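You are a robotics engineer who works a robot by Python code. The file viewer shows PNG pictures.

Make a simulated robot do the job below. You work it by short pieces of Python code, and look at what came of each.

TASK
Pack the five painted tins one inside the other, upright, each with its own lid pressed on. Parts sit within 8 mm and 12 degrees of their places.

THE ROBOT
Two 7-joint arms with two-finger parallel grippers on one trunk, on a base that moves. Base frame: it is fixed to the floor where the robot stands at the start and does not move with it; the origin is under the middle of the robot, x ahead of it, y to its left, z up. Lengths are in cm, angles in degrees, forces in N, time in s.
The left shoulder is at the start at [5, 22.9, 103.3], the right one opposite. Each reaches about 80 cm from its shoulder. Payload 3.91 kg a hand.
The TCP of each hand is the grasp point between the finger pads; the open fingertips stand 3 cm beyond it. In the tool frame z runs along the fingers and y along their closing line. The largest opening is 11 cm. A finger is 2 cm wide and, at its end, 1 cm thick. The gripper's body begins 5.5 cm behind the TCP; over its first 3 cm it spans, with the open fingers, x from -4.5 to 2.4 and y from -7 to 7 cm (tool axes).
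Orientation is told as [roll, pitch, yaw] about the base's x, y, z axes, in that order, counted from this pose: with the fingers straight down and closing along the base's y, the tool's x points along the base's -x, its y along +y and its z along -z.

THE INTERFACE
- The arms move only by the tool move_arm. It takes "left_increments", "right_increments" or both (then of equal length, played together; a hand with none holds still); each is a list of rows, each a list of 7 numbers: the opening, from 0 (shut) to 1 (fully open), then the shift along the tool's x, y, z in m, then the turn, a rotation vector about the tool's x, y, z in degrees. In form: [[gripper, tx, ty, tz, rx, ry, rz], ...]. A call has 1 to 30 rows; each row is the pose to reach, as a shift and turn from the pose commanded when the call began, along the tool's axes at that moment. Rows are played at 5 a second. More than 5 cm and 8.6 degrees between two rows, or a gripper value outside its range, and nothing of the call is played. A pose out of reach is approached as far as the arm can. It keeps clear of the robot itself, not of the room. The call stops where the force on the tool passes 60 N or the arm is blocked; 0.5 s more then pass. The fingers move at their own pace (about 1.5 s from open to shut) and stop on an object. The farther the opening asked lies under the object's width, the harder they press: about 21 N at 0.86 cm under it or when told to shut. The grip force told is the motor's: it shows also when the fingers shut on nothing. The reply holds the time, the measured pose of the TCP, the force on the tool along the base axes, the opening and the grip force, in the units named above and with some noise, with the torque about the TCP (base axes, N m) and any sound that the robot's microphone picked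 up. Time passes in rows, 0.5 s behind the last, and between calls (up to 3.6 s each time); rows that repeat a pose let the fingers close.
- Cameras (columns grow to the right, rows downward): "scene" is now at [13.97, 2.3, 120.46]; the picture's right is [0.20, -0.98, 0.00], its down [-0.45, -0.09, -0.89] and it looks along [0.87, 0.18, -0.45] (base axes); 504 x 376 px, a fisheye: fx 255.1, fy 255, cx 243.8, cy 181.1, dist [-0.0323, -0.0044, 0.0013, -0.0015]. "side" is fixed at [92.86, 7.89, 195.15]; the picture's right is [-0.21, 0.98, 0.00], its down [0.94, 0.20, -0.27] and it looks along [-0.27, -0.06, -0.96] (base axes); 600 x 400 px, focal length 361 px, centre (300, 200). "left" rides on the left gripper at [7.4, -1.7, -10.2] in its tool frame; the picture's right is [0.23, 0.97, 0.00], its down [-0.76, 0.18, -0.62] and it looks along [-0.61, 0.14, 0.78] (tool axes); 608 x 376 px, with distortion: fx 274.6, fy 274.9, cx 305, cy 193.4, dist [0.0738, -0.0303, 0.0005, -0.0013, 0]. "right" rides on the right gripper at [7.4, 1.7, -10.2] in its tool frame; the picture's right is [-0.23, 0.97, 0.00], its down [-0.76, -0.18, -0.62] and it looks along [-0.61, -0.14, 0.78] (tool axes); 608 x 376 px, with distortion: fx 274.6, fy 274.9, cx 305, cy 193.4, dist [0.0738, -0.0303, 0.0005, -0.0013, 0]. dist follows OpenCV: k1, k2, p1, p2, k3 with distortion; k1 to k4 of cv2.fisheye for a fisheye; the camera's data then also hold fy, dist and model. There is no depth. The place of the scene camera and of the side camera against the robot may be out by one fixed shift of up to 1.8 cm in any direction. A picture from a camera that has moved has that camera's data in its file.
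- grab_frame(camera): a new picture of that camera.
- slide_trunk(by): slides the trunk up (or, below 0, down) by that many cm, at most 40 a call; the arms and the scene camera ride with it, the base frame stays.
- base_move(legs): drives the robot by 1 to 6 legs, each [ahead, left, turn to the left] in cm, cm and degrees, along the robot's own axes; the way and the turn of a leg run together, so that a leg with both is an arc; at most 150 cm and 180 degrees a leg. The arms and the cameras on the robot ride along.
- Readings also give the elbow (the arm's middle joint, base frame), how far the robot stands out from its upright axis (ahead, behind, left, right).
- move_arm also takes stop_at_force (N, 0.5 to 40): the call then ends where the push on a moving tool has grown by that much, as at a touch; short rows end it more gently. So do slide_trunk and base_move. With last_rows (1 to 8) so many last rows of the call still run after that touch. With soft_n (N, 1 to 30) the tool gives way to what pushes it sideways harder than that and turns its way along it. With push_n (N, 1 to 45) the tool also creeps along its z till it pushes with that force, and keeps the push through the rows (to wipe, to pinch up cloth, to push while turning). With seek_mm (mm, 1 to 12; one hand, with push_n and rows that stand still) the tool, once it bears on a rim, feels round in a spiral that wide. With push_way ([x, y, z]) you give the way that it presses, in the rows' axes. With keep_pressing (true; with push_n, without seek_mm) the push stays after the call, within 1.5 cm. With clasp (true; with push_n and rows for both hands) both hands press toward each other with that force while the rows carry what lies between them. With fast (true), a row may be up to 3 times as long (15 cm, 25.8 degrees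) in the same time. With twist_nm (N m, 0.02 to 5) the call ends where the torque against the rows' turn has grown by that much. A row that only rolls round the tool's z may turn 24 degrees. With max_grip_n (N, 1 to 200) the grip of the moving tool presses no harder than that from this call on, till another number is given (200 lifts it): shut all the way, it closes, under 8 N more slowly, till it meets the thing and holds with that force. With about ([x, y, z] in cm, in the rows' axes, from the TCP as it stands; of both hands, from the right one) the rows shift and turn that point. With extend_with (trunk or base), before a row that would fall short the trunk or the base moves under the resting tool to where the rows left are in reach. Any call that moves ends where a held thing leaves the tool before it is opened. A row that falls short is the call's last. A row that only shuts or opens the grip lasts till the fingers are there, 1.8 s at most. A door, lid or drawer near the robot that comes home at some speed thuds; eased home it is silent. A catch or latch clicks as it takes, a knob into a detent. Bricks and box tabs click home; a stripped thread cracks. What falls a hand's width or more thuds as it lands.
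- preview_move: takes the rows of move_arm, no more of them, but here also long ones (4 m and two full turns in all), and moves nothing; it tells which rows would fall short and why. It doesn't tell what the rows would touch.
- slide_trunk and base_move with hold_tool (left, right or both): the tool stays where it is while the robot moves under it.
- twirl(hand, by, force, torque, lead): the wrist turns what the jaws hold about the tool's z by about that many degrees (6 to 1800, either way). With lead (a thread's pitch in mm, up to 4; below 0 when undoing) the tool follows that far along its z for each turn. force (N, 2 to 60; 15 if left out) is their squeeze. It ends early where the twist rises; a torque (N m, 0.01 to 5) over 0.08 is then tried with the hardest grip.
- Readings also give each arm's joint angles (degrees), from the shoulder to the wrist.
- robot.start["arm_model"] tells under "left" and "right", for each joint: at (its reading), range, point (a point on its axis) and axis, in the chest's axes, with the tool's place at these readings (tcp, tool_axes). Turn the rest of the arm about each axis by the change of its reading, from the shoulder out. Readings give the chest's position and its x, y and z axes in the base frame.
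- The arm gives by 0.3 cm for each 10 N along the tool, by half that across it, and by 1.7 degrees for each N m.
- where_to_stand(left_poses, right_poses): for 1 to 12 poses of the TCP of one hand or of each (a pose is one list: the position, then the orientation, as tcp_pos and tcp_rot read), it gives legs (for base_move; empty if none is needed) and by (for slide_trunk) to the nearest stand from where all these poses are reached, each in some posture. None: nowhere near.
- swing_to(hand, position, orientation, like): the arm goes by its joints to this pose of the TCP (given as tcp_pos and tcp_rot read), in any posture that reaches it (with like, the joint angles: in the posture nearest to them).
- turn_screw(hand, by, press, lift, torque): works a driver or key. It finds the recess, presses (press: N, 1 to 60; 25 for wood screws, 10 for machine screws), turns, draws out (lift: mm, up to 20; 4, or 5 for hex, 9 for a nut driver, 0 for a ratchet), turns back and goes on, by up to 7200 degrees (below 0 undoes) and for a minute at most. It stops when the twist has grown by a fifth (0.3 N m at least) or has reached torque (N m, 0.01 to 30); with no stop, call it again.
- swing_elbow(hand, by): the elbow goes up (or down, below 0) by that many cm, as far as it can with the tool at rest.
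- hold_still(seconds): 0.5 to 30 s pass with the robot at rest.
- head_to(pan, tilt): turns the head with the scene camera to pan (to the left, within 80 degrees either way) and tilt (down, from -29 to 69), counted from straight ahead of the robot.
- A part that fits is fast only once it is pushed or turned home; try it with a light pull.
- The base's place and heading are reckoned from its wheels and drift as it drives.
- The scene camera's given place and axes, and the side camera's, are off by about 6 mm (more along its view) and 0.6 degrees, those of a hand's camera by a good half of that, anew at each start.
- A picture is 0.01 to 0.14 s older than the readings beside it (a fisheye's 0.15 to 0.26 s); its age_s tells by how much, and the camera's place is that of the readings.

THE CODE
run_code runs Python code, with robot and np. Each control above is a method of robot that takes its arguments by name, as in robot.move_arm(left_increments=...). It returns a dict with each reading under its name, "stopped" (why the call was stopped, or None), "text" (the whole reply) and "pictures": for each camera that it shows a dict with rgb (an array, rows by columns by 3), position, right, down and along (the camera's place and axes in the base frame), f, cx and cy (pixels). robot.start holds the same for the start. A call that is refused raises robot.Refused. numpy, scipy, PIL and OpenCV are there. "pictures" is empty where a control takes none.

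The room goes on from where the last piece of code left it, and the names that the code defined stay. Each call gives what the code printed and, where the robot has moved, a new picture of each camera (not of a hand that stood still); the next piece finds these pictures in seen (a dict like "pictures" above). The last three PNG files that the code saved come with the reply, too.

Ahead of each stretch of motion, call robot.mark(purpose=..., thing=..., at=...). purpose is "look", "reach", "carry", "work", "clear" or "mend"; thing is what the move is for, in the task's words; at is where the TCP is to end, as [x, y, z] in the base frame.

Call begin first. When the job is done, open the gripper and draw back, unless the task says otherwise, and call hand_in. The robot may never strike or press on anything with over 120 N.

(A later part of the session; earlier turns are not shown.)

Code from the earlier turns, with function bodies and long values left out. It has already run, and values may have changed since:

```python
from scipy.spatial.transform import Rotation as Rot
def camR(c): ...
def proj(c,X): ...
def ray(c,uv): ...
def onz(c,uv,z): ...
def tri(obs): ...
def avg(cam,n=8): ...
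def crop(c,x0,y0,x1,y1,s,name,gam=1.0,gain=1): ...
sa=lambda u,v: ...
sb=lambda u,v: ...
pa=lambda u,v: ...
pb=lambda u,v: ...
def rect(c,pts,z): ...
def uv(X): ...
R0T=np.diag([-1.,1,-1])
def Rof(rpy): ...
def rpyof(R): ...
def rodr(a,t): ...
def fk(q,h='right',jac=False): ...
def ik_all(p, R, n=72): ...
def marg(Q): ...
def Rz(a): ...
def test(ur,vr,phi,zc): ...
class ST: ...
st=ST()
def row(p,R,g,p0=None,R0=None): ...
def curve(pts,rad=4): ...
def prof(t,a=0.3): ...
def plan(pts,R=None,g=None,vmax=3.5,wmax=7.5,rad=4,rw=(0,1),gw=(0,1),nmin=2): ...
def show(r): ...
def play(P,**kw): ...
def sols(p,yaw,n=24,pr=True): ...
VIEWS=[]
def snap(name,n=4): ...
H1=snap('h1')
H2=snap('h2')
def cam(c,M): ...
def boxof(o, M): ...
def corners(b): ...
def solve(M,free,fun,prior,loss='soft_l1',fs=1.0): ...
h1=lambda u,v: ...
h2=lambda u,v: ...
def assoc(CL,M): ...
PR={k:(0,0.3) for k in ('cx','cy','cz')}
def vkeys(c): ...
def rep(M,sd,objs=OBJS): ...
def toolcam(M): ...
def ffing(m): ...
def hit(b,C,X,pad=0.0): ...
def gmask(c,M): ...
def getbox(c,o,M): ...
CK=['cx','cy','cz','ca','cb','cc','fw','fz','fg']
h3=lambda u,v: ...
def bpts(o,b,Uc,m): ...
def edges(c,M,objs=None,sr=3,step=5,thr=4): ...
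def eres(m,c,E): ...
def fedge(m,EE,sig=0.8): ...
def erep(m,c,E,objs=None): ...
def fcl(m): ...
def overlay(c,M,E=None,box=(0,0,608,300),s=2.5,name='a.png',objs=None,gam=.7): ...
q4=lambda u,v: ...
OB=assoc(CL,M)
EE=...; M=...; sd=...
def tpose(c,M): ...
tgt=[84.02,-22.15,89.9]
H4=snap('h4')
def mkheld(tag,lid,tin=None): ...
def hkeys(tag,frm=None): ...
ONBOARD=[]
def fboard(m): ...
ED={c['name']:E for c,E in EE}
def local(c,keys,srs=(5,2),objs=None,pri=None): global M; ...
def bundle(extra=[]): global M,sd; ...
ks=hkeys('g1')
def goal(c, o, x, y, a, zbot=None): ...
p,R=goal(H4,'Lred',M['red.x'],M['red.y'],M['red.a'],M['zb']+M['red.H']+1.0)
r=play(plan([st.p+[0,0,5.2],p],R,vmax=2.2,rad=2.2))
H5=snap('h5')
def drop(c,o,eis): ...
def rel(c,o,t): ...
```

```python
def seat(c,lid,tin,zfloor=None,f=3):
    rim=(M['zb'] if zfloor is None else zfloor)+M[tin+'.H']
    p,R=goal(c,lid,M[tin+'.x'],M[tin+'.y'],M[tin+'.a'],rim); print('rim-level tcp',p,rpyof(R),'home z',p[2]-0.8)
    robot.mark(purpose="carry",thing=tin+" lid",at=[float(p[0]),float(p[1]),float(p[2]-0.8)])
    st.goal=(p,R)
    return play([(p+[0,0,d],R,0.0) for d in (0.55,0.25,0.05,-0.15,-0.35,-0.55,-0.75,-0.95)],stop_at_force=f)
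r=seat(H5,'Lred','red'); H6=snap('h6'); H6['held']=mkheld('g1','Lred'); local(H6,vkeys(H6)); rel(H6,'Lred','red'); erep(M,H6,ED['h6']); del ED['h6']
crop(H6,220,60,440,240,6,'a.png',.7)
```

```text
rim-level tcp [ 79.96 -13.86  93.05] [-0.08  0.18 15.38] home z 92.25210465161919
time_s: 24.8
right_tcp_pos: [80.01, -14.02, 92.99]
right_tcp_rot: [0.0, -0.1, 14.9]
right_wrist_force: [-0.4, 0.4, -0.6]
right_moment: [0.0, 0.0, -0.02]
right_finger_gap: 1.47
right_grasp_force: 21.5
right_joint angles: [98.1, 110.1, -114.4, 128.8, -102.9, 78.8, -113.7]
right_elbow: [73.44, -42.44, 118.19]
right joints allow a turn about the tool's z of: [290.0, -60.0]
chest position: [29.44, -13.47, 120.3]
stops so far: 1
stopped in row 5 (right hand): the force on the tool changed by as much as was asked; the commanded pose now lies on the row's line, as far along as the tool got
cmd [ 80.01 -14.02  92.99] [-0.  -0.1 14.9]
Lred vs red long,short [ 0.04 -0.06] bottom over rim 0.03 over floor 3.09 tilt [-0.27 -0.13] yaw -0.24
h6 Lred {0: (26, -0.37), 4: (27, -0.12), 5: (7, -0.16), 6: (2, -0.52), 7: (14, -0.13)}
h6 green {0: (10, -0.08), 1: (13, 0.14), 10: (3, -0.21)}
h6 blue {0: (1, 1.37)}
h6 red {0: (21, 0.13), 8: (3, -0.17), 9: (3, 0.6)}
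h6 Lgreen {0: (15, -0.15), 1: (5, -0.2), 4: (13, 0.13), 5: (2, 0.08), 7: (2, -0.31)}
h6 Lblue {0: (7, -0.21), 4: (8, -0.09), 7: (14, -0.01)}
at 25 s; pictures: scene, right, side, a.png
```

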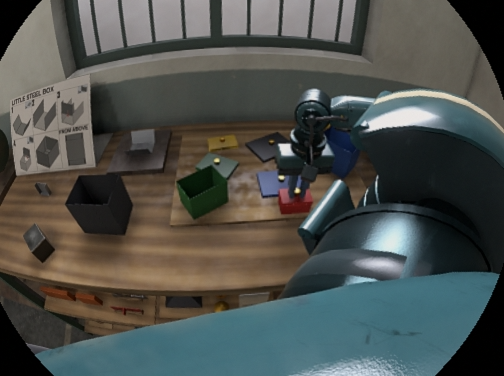

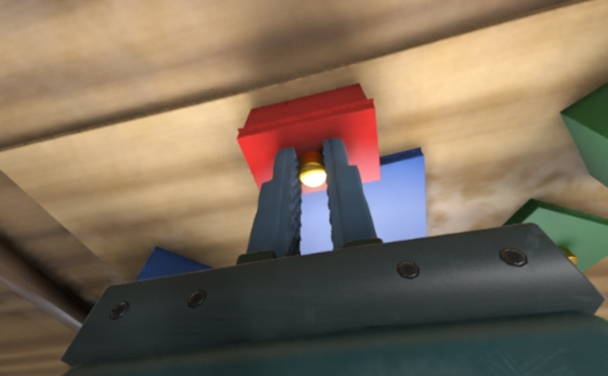

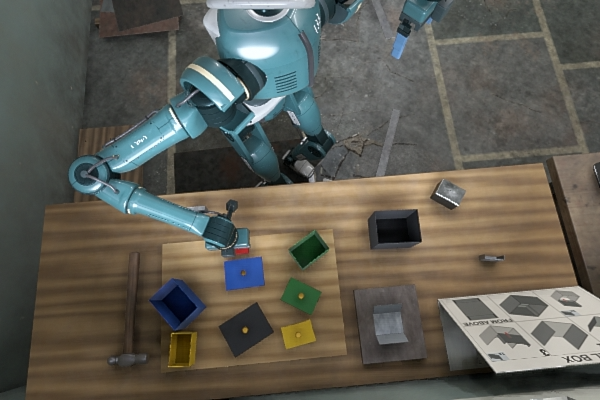

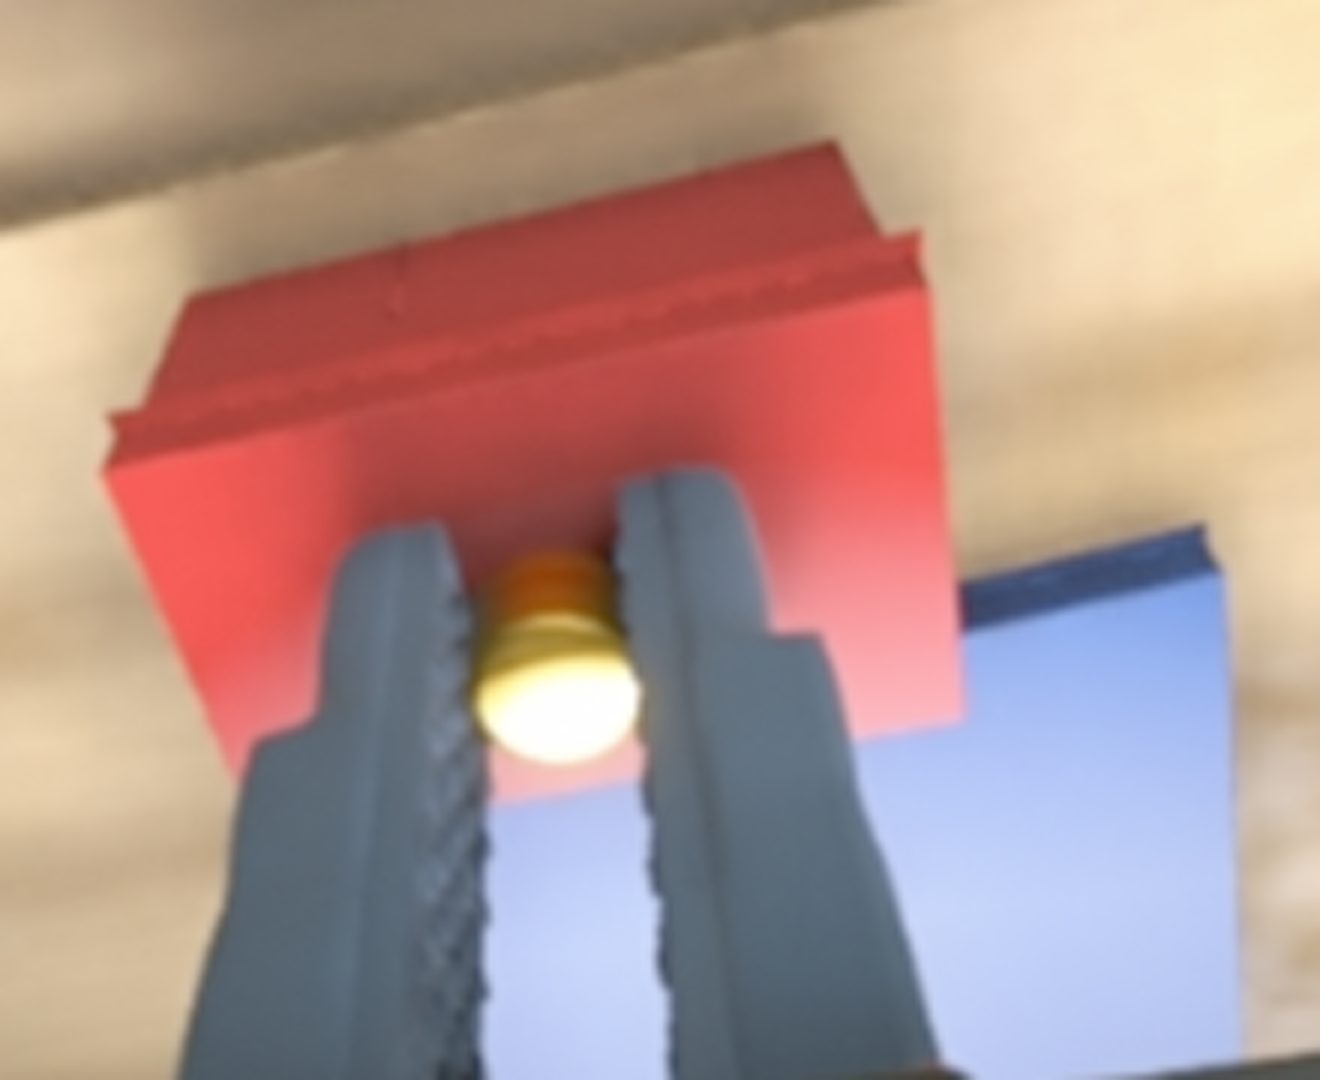

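```python
st.p=np.array([*st.goal[0][:2],93.0]); st.R=st.goal[1]
robot.mark(purpose="work",thing="red lid",at=[79.96,-13.86,92.25])
r=play([(st.p,st.R,0.0)]*6,push_n=15)
H6=snap('h6b'); H6['held']=mkheld('g1b','Lred'); ks=hkeys('g1b','g1'); local(H6,vkeys(H6)+ks); rel(H6,'Lred','red'); erep(M,H6,ED['h6b']); del ED['h6b']; print([round(M[k],2) for k in ks],[round(M[k],2) for k in vkeys(H6)])
crop(H6,220,60,440,240,6,'a.png',.7)
```

```text
time_s: 26.2
right_tcp_pos: [80.03, -13.9, 92.03]
right_tcp_rot: [0.0, 0.0, 15.2]
right_wrist_force: [-1.2, -3.3, 17.0]
right_mean force: [-0.65, -1.95, 8.29]
right_moment: [-0.04, -0.02, -0.06]
right_finger_gap: 1.47
right_grasp_force: 21.0
right_joint angles: [97.0, 109.3, -115.6, 128.0, -103.7, 76.7, -113.8]
right_elbow: [73.95, -42.37, 118.45]
right joints allow a turn about the tool's z of: [290.0, -60.0]
chest position: [29.39, -13.57, 120.4]
heard: snap
stops so far: 1
cmd [ 80.03 -13.9   92.03] [ 0.   0.  15.2]
Lred vs red long,short [0.03 0.01] bottom over rim -0.71 over floor 2.35 tilt [-0.07 -0.01] yaw -0.17
h6b Lred {0: (26, -0.14), 4: (28, 0.3), 5: (7, 0.05), 6: (2, -0.81), 7: (14, 0.03)}
h6b green {0: (8, -0.04), 1: (13, 0.29), 10: (1, -0.13)}
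h6b blue {0: (3, -0.44)}
h6b red {0: (22, 1.37), 8: (1, -0.03), 9: (1, 1.2)}
h6b Lgreen {0: (13, -0.16), 1: (2, -0.12), 4: (11, 0.2), 7: (1, -0.18)}
h6b Lblue {0: (8, -0.22), 4: (9, 0.05), 7: (13, 0.14)}
[np.float64(-0.1), np.float64(0.0), np.float64(3.07), np.float64(-0.13), np.float64(-0.15), np.float64(-0.17)] [np.float64(-0.07), np.float64(-0.1), np.float64(-0.07), np.float64(-0.09), np.float64(0.0), np.float64(-0.12)]
at 26 s; pictures: scene, right, side, a.png
```

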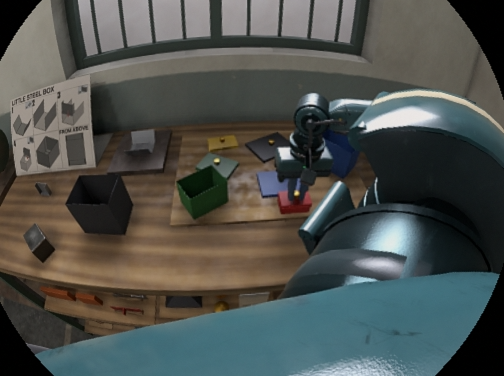

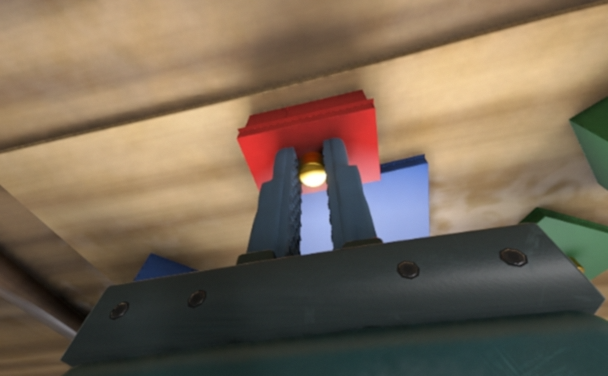

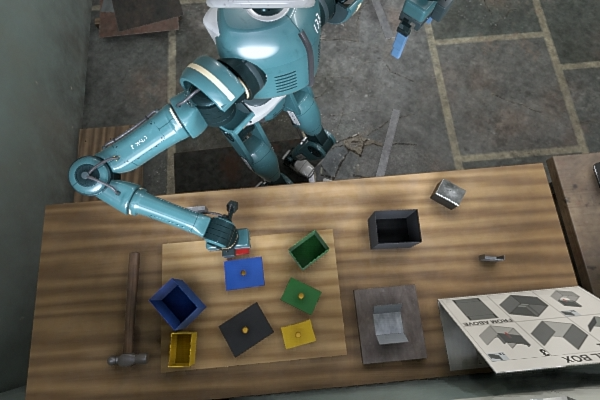

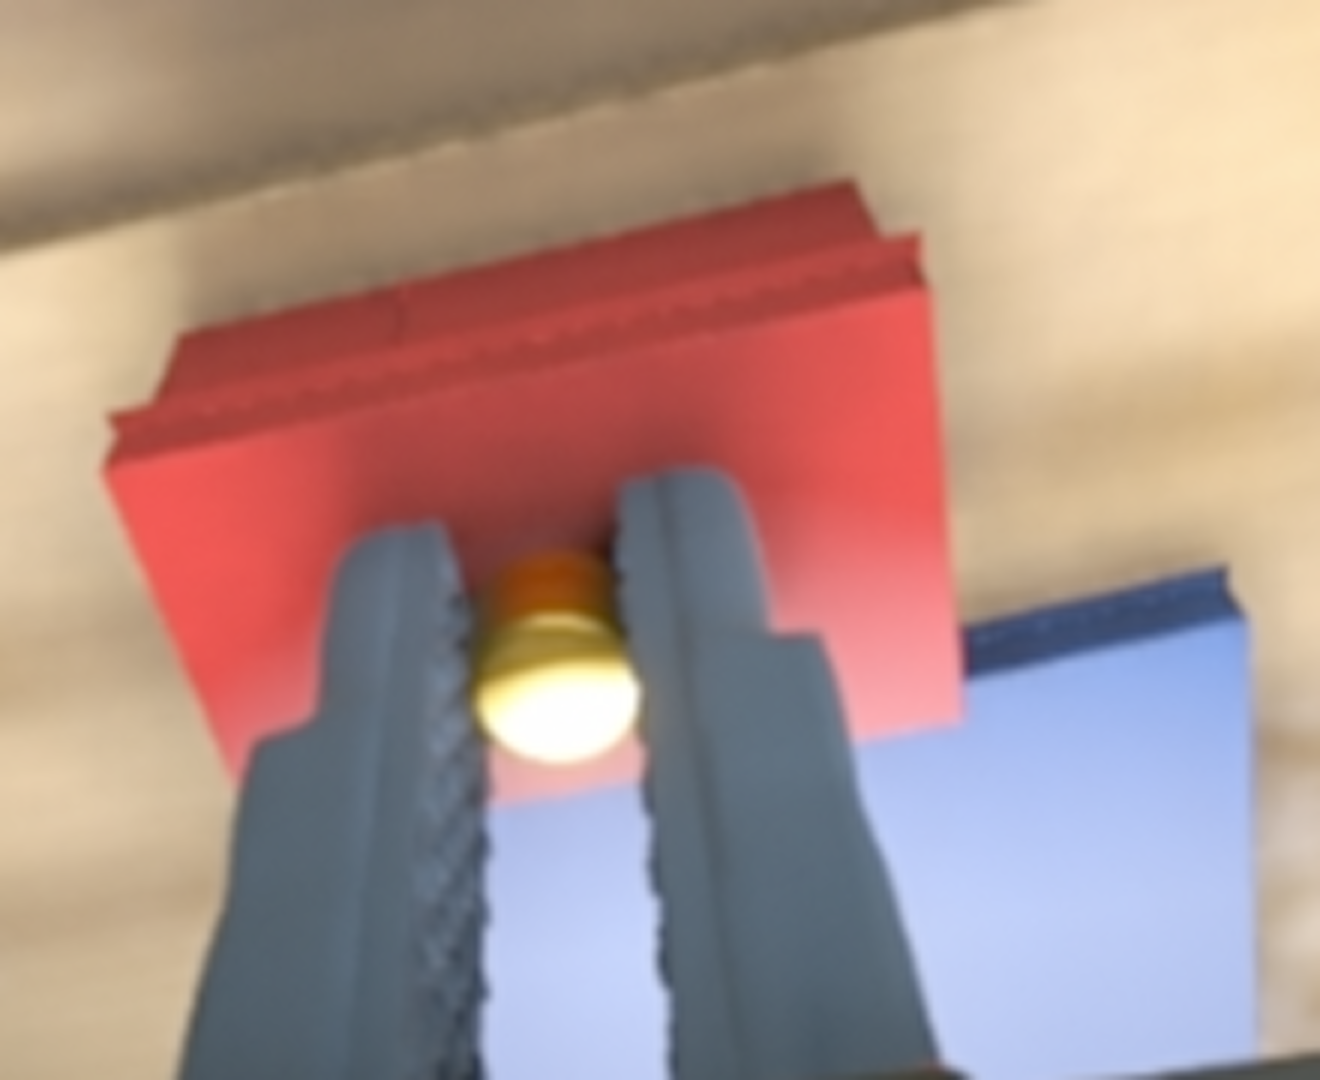

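```python
for k in ks: M.pop(k)
robot.mark(purpose="carry",thing="red tin with its lid",at=[80.0,-13.9,95.0])
r=play(plan([st.p+[0,0,3]],vmax=1.2))
def sync(c):
    p,R=tpose(c,M); p=(p+c['tcp'])/2; R=Rot.from_matrix([R,Rof(c['rot'])]).mean().as_matrix(); print('sync',p-st.p,rpyof(R)-rpyof(st.R)); st.p=p; st.R=R; c['cmd']=(p.copy(),R.copy())
H7=snap('h7'); H7['held']=mkheld('g1c','Lred','red'); ks=hkeys('g1c','g1'); local(H7,vkeys(H7)+ks); erep(M,H7,ED['h7']); sync(H7)
overlay(H7,M,ED['h7'],(220,60,440,240),6,'a.png'); crop(avg('scene',4),250,150,350,230,10,'b.png',.8)
```

```text
time_s: 27.4
right_tcp_pos: [80.04, -13.86, 94.62]
right_tcp_rot: [-0.1, 0.3, 15.2]
right_wrist_force: [0.5, 1.1, -0.7]
right_moment: [-0.01, -0.01, 0.02]
right_finger_gap: 1.47
right_grasp_force: 21.4
right_joint angles: [97.5, 110.7, -110.4, 129.4, -100.4, 81.5, -114.7]
right_elbow: [73.28, -42.84, 118.43]
right joints allow a turn about the tool's z of: [290.0, -50.0]
chest position: [29.53, -13.48, 120.36]
stops so far: 1
cmd [ 80.03 -13.9   95.03] [ 0.   0.  15.2]
h7 Lred {0: (20, -0.3), 4: (27, 0.0), 5: (7, -0.06), 6: (2, -0.31), 7: (14, -0.0)}
h7 green {0: (14, 0.07), 1: (13, -0.08), 10: (7, -0.23)}
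h7 blue {0: (1, 1.76)}
h7 red {0: (22, 0.16), 8: (1, 0.33), 9: (1, 0.36)}
h7 Lgreen {0: (17, -0.19), 1: (9, -0.16), 4: (16, 0.02), 5: (7, 0.03), 7: (6, -0.05)}
h7 Lblue {0: (6, -0.02), 4: (6, 0.02), 6: (6, 0.12), 7: (15, -0.09)}
sync [-0.04  0.05 -0.37] [-0.04  0.32  0.09]
at 27 s; pictures: scene, right, side, a.png, b.png
```

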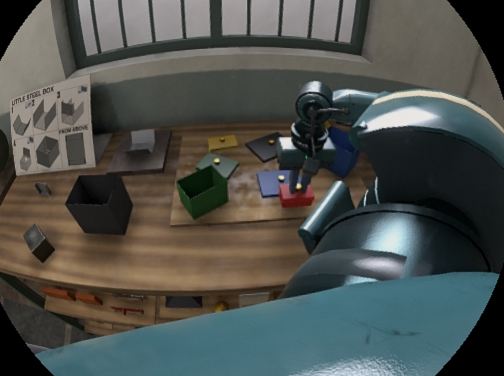

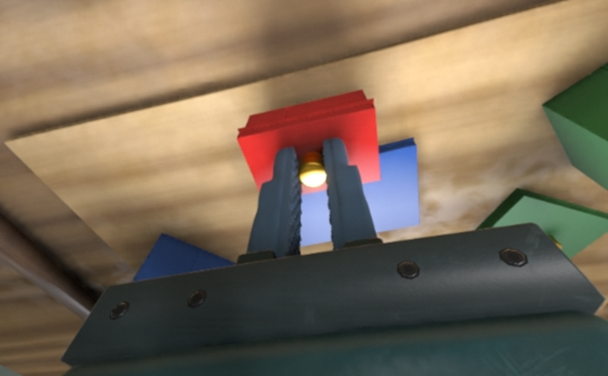

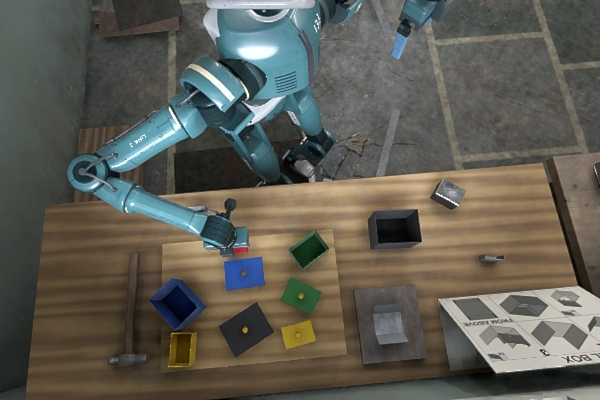

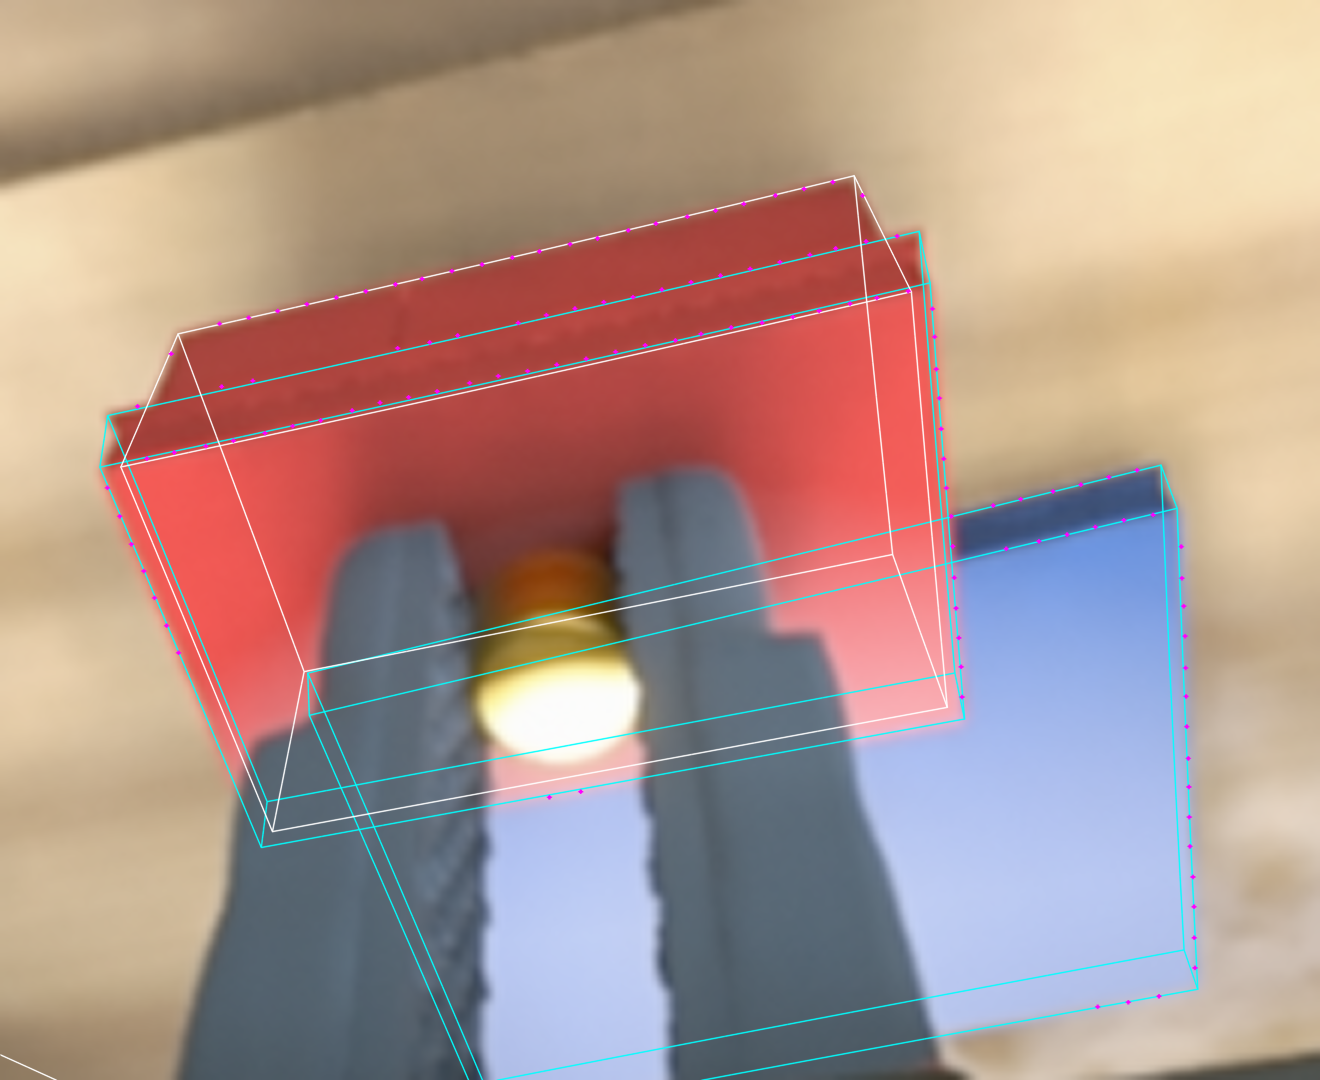

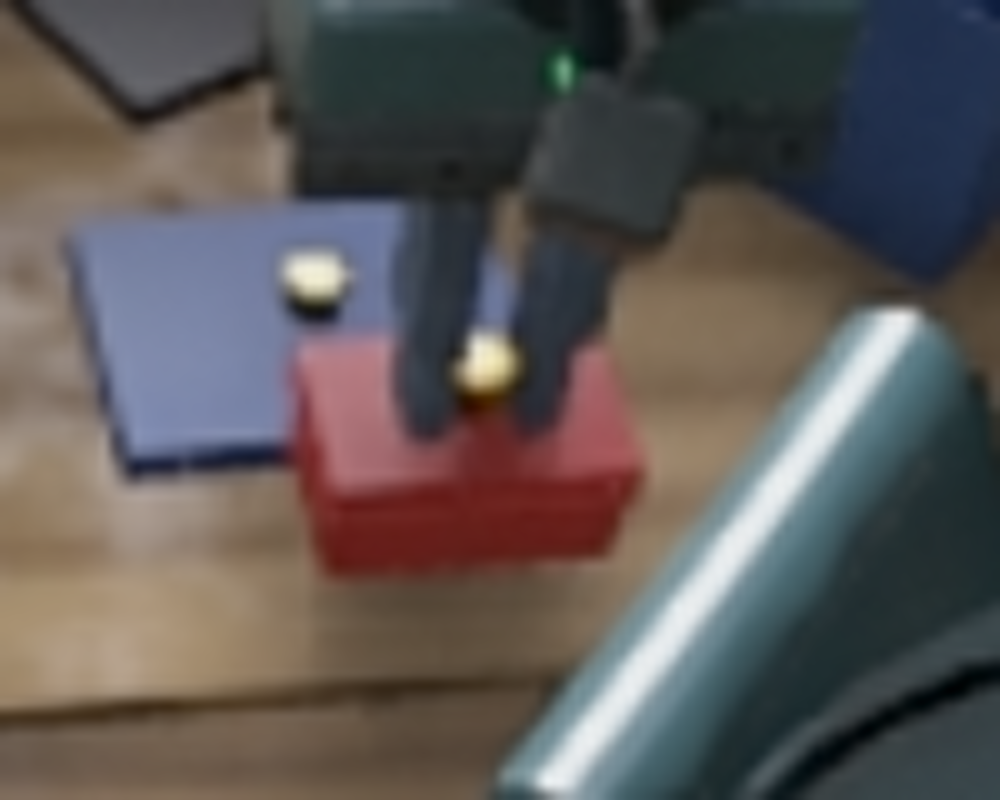

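```python
drop(H7,'Lred',[0])
p,R=goal(H7,'red',M['yellow.x'],M['yellow.y'],(M['yellow.a'],-90),95.2); print(p,rpyof(R))
P=plan([[81,-13.6,103.5],[101,-15.5,104.5],p],R,vmax=3.0,rad=8,rw=(.1,1)); t=robot.preview_move(right_increments=[row(*x) for x in P]+[row(p-[0,0,9.2],R,0)])['text']; print(len(P),t)
if 'every row' in t:
    robot.mark(purpose="carry",thing="red tin with its lid",at=[float(v) for v in p])
    r=play(P); H8=snap('h8'); H8['held']=mkheld('g1c','Lred','red'); overlay(H8,M,None,(100,0,520,260),3.5,'a.png')
```

```text
[109.92 -21.66 101.42] [ -0.18   0.89 -78.97]
20 every row is in reach
time_s: 31.7
right_tcp_pos: [109.75, -21.67, 101.38]
right_tcp_rot: [0.1, 1.0, -79.1]
right_wrist_force: [0.7, -0.2, -1.6]
right_moment: [0.01, 0.03, -0.01]
right_finger_gap: 1.47
right_grasp_force: 21.4
right_joint angles: [96.8, 84.2, -98.3, 44.6, -87.5, 89.2, -80.0]
right_elbow: [81.16, -31.19, 120.6]
right joints allow a turn about the tool's z of: [250.0, -90.0]
chest position: [29.55, -13.48, 120.34]
stops so far: 1
cmd [109.92 -21.66 101.42] [ -0.18   0.89 -78.97]
at 32 s; pictures: scene, right, side, a.png
```

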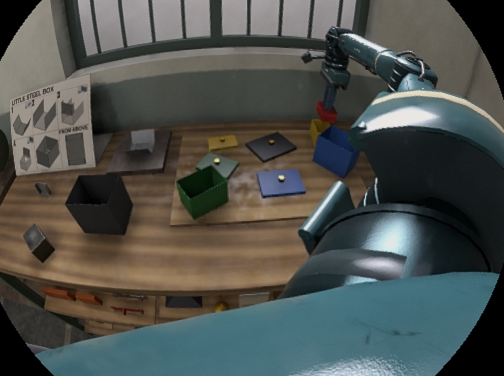

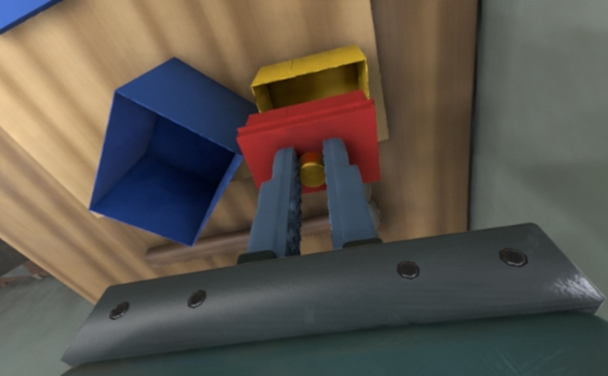

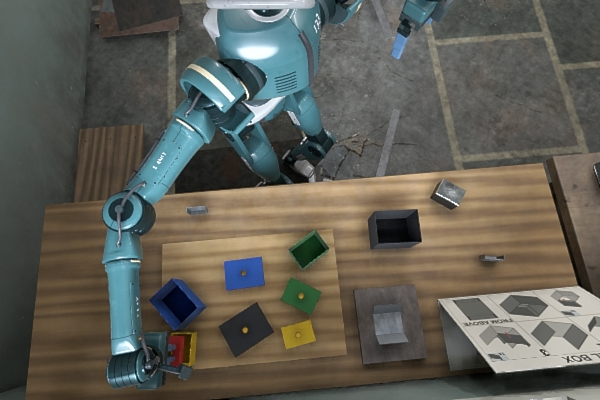

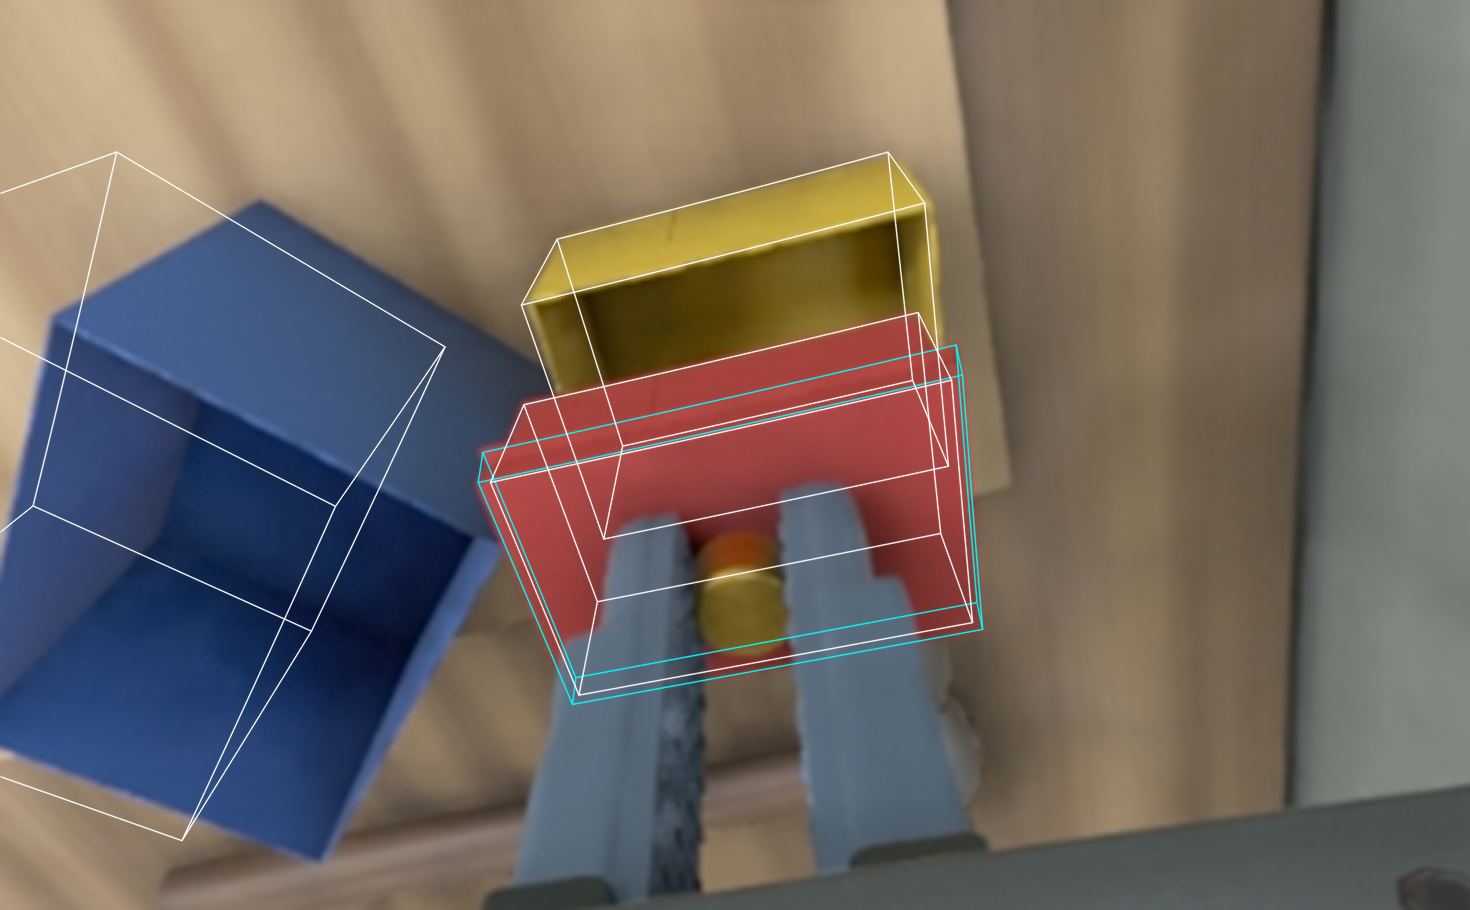

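```python
for k in 'xya': M['blue0_'+k]=M['blue.'+k]
def oldblue(c,m): return np.array([m['blue0_x'],m['blue0_y'],m['zb']]),Rz(m['blue0_a']),np.array([m['blue.L'],m['blue.W'],m['blue.H']])
for c in (H1,H2): c['held']={'blue':oldblue}
OB=[x for x in OB if x[1]!='blue']
for n in ED:
    if n not in('h1','h2'): ED[n].pop('blue',None)
h8=lambda u,v:(100+u/3.5-.5,v/3.5-.5)
cc=cam(H8,M); X=onz(cc,[h8(52,318),h8(503,545),h8(322,863),(88.5,209)],M['zb']+9.0); print(X,X.mean(0),rect(cc,[h8(52,318),h8(503,545),h8(322,863),(88.5,209)],M['zb']+9.0))
q=rect(cc,[h8(52,318),h8(503,545),h8(322,863),(88.5,209)],M['zb']+9.0)
M['blue.x'],M['blue.y']=q[0]; M['blue.a']=q[3]
for k in 'xya': PR['blue.'+k]=(M['blue.'+k],2)
TINS=['red','yellow','green','blue','black']; M['d_lid']=0.3; PR['d_lid']=(0.31,.02)
_fb=fboard
def fboard(m): return np.r_[_fb(m),[(m['L'+t+'.'+k]-m[t+'.'+k]-m['d_lid'])/.01 for t in TINS for k in 'LW']]
for k in ('rx','ry'): PR['g1c_'+k]=(-0.1,0.15)
local(H8,[o+'.'+k for o in ('blue','yellow') for k in 'xya'],srs=(5,3,2)); drop(H8,'Lred',[0]); drop(H7,'Lred',[0]); drop(H4,'red',[6]); bundle()
ED['h8']=edges(H8,M,sr=2); drop(H8,'Lred',[0]); bundle()
rep(M,sd); erep(M,H8,ED['h8']); rel(H8,'red','yellow'); print(np.array([M[k] for k in vkeys(H8)]))
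overlay(H8,M,ED['h8'],(60,20,420,260),4,'a.png')
b=boxof('yellow',M); print((corners(boxof('blue',M))[:4]-b[0])@b[1])
S2=avg('side',3); crop(S2,130,210,430,390,4,'b.png',.8)
```

```text
[[ 98.37 -18.82  94.97]
 [105.01 -23.26  94.97]
 [ 98.93 -32.17  94.97]
 [ 92.35 -27.63  94.97]] [ 98.66 -25.47  94.97] (array([ 98.66, -25.47]), np.float64(10.73), np.float64(7.99), np.float64(55.7), np.float64(55.8))
{'zb': (85.93, 0.07), 'zt': (84.62, 0.56), 'hl': (0.92, 0.02), 'kr': (0.8, 0.0), 'kh': (1.1, 0.0), 'cx': (-0.28, 0.02), 'cy': (-0.29, 0.04), 'cz': (-0.17, 0.07), 'ca': (-0.3, 0.08), 'cb': (0.28, 0.07), 'cc': (-0.03, 0.08), 'fw': (0.95, 0.01), 'fz': (3.0, 0.05), 'fg': (0.08, 0.02), 'eb': (0.06, 0.08), 'fl': (0.09, 0.01), 'g1_x': (-0.16, 0.04), 'g1_y': (0.0, 0.01), 'g1_z': (3.12, 0.07), 'g1_a': (0.06, 0.18), 'g1_rx': (-0.15, 0.2), 'g1_ry': (-0.2, 0.19), 'g1c_x': (-0.14, 0.04), 'g1c_y': (-0.0, 0.01), 'g1c_z': (3.08, 0.07), 'g1c_a': (-0.26, 0.17), 'g1c_rx': (-0.1, 0.15), 'g1c_ry': (-0.26, 0.13), 'blue0_x': (95.7, 0.06), 'blue0_y': (-24.51, 0.04), 'blue0_a': (54.97, 0.4), 'd_lid': (0.3, 0.01)}
Lred [ 84.03 -22.13 102.78   7.23   4.48] [0.04 0.02 0.19 0.02 0.02]
Lblue [ 87.04 -10.2  107.84  11.13   8.34] [0.05 0.02 0.12 0.02 0.02]
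Lblack [102.14  -6.2  132.45  12.38   9.58] [0.08 0.05 0.46 0.07 0.07]
Lgreen [90.36  7.49 74.78  9.83  7.04] [0.07 0.05 0.2  0.04 0.03]
Lyellow [100.83   8.59 115.78   8.54   5.8 ] [0.09 0.07 0.63 0.05 0.1 ]
red [ 79.95 -13.92 105.04   6.92   4.19   3.15] [0.04 0.02 0.15 0.02 0.02 0.03]
yellow [109.95 -21.74  10.18   8.24   5.5    5.31] [0.04 0.07 0.33 0.05 0.1  0.12]
green [ 77.46   7.42 136.77   9.53   6.74   6.82] [0.06 0.05 0.2  0.04 0.03 0.12]
blue [ 98.62 -25.47  55.49  10.83   8.04   9.03] [0.04 0.04 0.19 0.03 0.02 0.04]
black [ 67.29  30.78 103.31  12.08   9.27  11.19] [0.15 0.22 0.56 0.07 0.07 0.27]
h8 Lred {4: (28, -0.25), 5: (8, -0.43), 6: (2, 0.55), 7: (14, -0.02)}
h8 blue {3: (17, -0.02), 4: (24, -0.03), 5: (21, 0.02), 6: (17, 0.01), 8: (13, 0.06)}
h8 yellow {0: (19, -0.05), 5: (4, 0.96), 7: (5, 0.09), 8: (3, 0.04), 9: (3, 0.15)}
h8 red {0: (22, -0.13), 8: (1, -0.16), 9: (1, -0.44)}
h8 Lblue {1: (11, -0.17), 5: (9, 0.07)}
red vs yellow long,short [-0.26 -0.01] bottom over rim 3.78 over floor 9.08 tilt [ 0.82 -0.08] yaw 0.59
[-0.01  0.02  0.02  0.02  0.03 -0.04]
[[-10.87   5.01   0.  ]
 [-18.49  -2.69   0.  ]
 [-12.77  -8.35   0.  ]
 [ -5.15  -0.65   0.  ]]
at 32 s; pictures: a.png, b.png
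```

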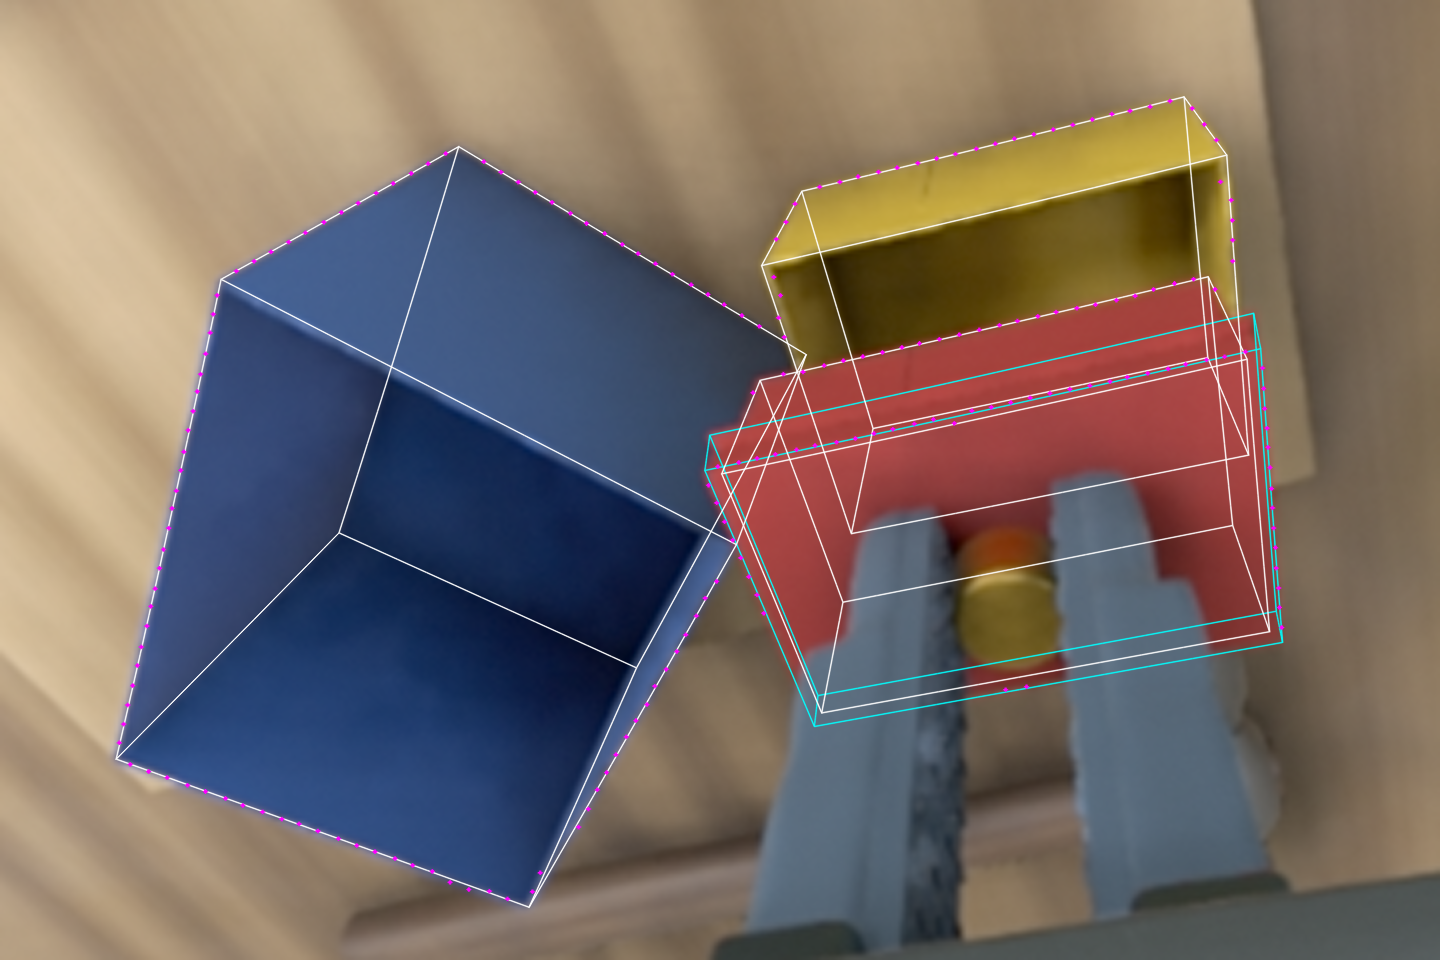

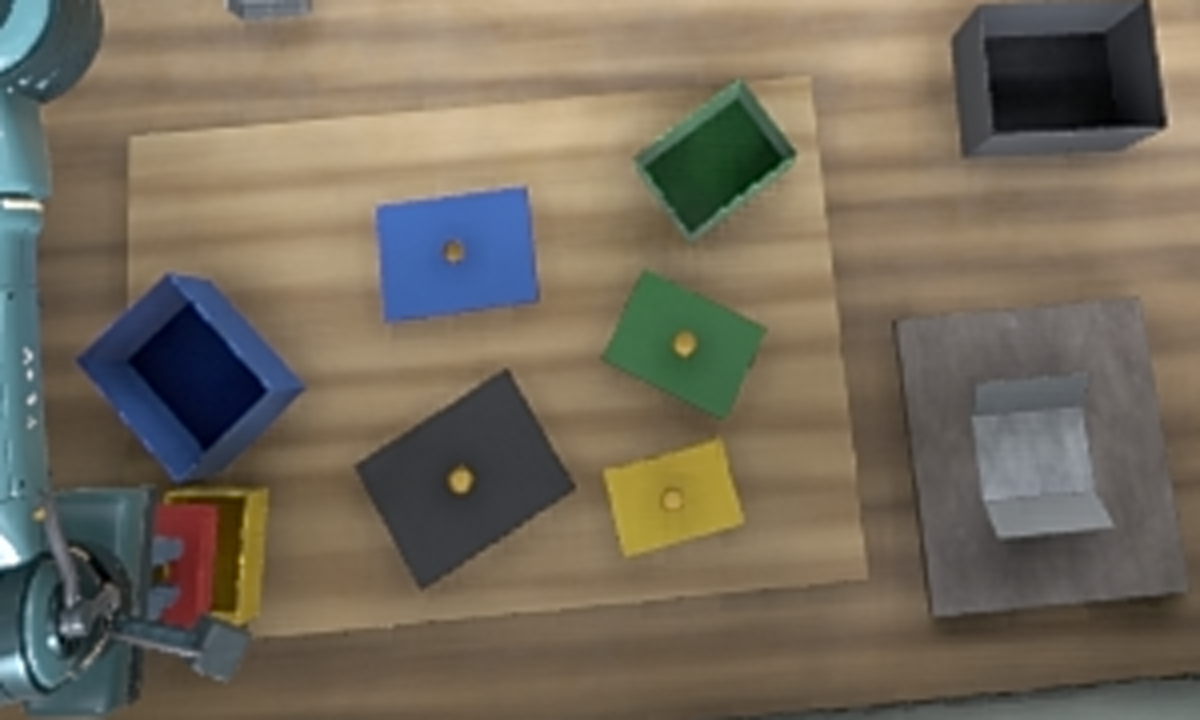

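```python
def play(P,**kw):
    p0=st.p.copy()
    r=robot.move_arm(right_increments=[row(*x) for x in P],**kw); st.last=r; st.g=P[-1][2]
    if r['stopped'] and "row's line" in r['text']:
        pts=np.array([p0]+[x[0] for x in P]); tt=np.linspace(0,len(P),2000); L=np.stack([np.interp(tt,np.arange(len(pts)),pts[:,k]) for k in range(3)],1)
        i=np.argmin(np.linalg.norm(L-r['right_tcp_pos'],axis=1)); st.p=L[i]; st.R=P[min(int(tt[i]),len(P)-1)][1]
    elif r['stopped'] or 'commanded pose is now' in r['text']:
        st.p=np.array(r['right_tcp_pos']); st.R=Rof(r['right_tcp_rot'])
    elif 'push_n' in kw:
        st.p=np.array([*P[-1][0][:2],r['right_tcp_pos'][2]-0.022*r['right_wrist_force'][2]]); st.R=P[-1][1]
    else: st.p=np.array(P[-1][0]); st.R=P[-1][1]
    show(r); print('cmd',st.p,rpyof(st.R)); return r
def insert(c,inner,outer,zf=None):
    zf=M['zb'] if zf is None else zf
    p,R=goal(c,inner,M[outer+'.x'],M[outer+'.y'],M[outer+'.a'],zf+0.12); print('floor tcp',p,rpyof(R)); st.goal=(p,R)
    robot.mark(purpose="carry",thing=inner+" tin with its lid",at=[float(v) for v in p])
    h=st.p[2]-p[2]; zs=list(np.linspace(h,0.7,int(np.ceil((h-.7)/.5))+1)[1:])+[0.4,0.15,0,-0.12]
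    P=[]
    for i,z in enumerate(zs):
        w=min(1,(i+1)/3); P.append((np.array([*(st.p[:2]*(1-w)+p[:2]*w),p[2]+z]),R,0.0))
    return play(P,stop_at_force=4)
r=insert(H8,'red','yellow'); H9=snap('h9'); H9['held']=mkheld('g1c','Lred','red'); overlay(H9,M,None,(180,20,440,240),5,'a.png',['yellow','Lred','blue'])
```

```text
floor tcp [110.16 -21.51  92.45] [ -0.26   0.06 -79.56]
time_s: 36.2
right_tcp_pos: [110.07, -21.73, 92.36]
right_tcp_rot: [0.0, 0.2, -79.5]
right_wrist_force: [0.3, -0.2, -1.2]
right_moment: [0.0, -0.03, 0.01]
right_finger_gap: 1.47
right_grasp_force: 21.5
right_joint angles: [79.8, 79.5, -102.1, 38.5, -73.3, 74.9, -82.9]
right_elbow: [81.9, -28.83, 118.71]
right joints allow a turn about the tool's z of: [250.0, -90.0]
chest position: [29.55, -13.47, 120.34]
stops so far: 1
cmd [110.16 -21.51  92.33] [ -0.26   0.06 -79.56]
at 36 s; pictures: scene, right, side, a.png
```

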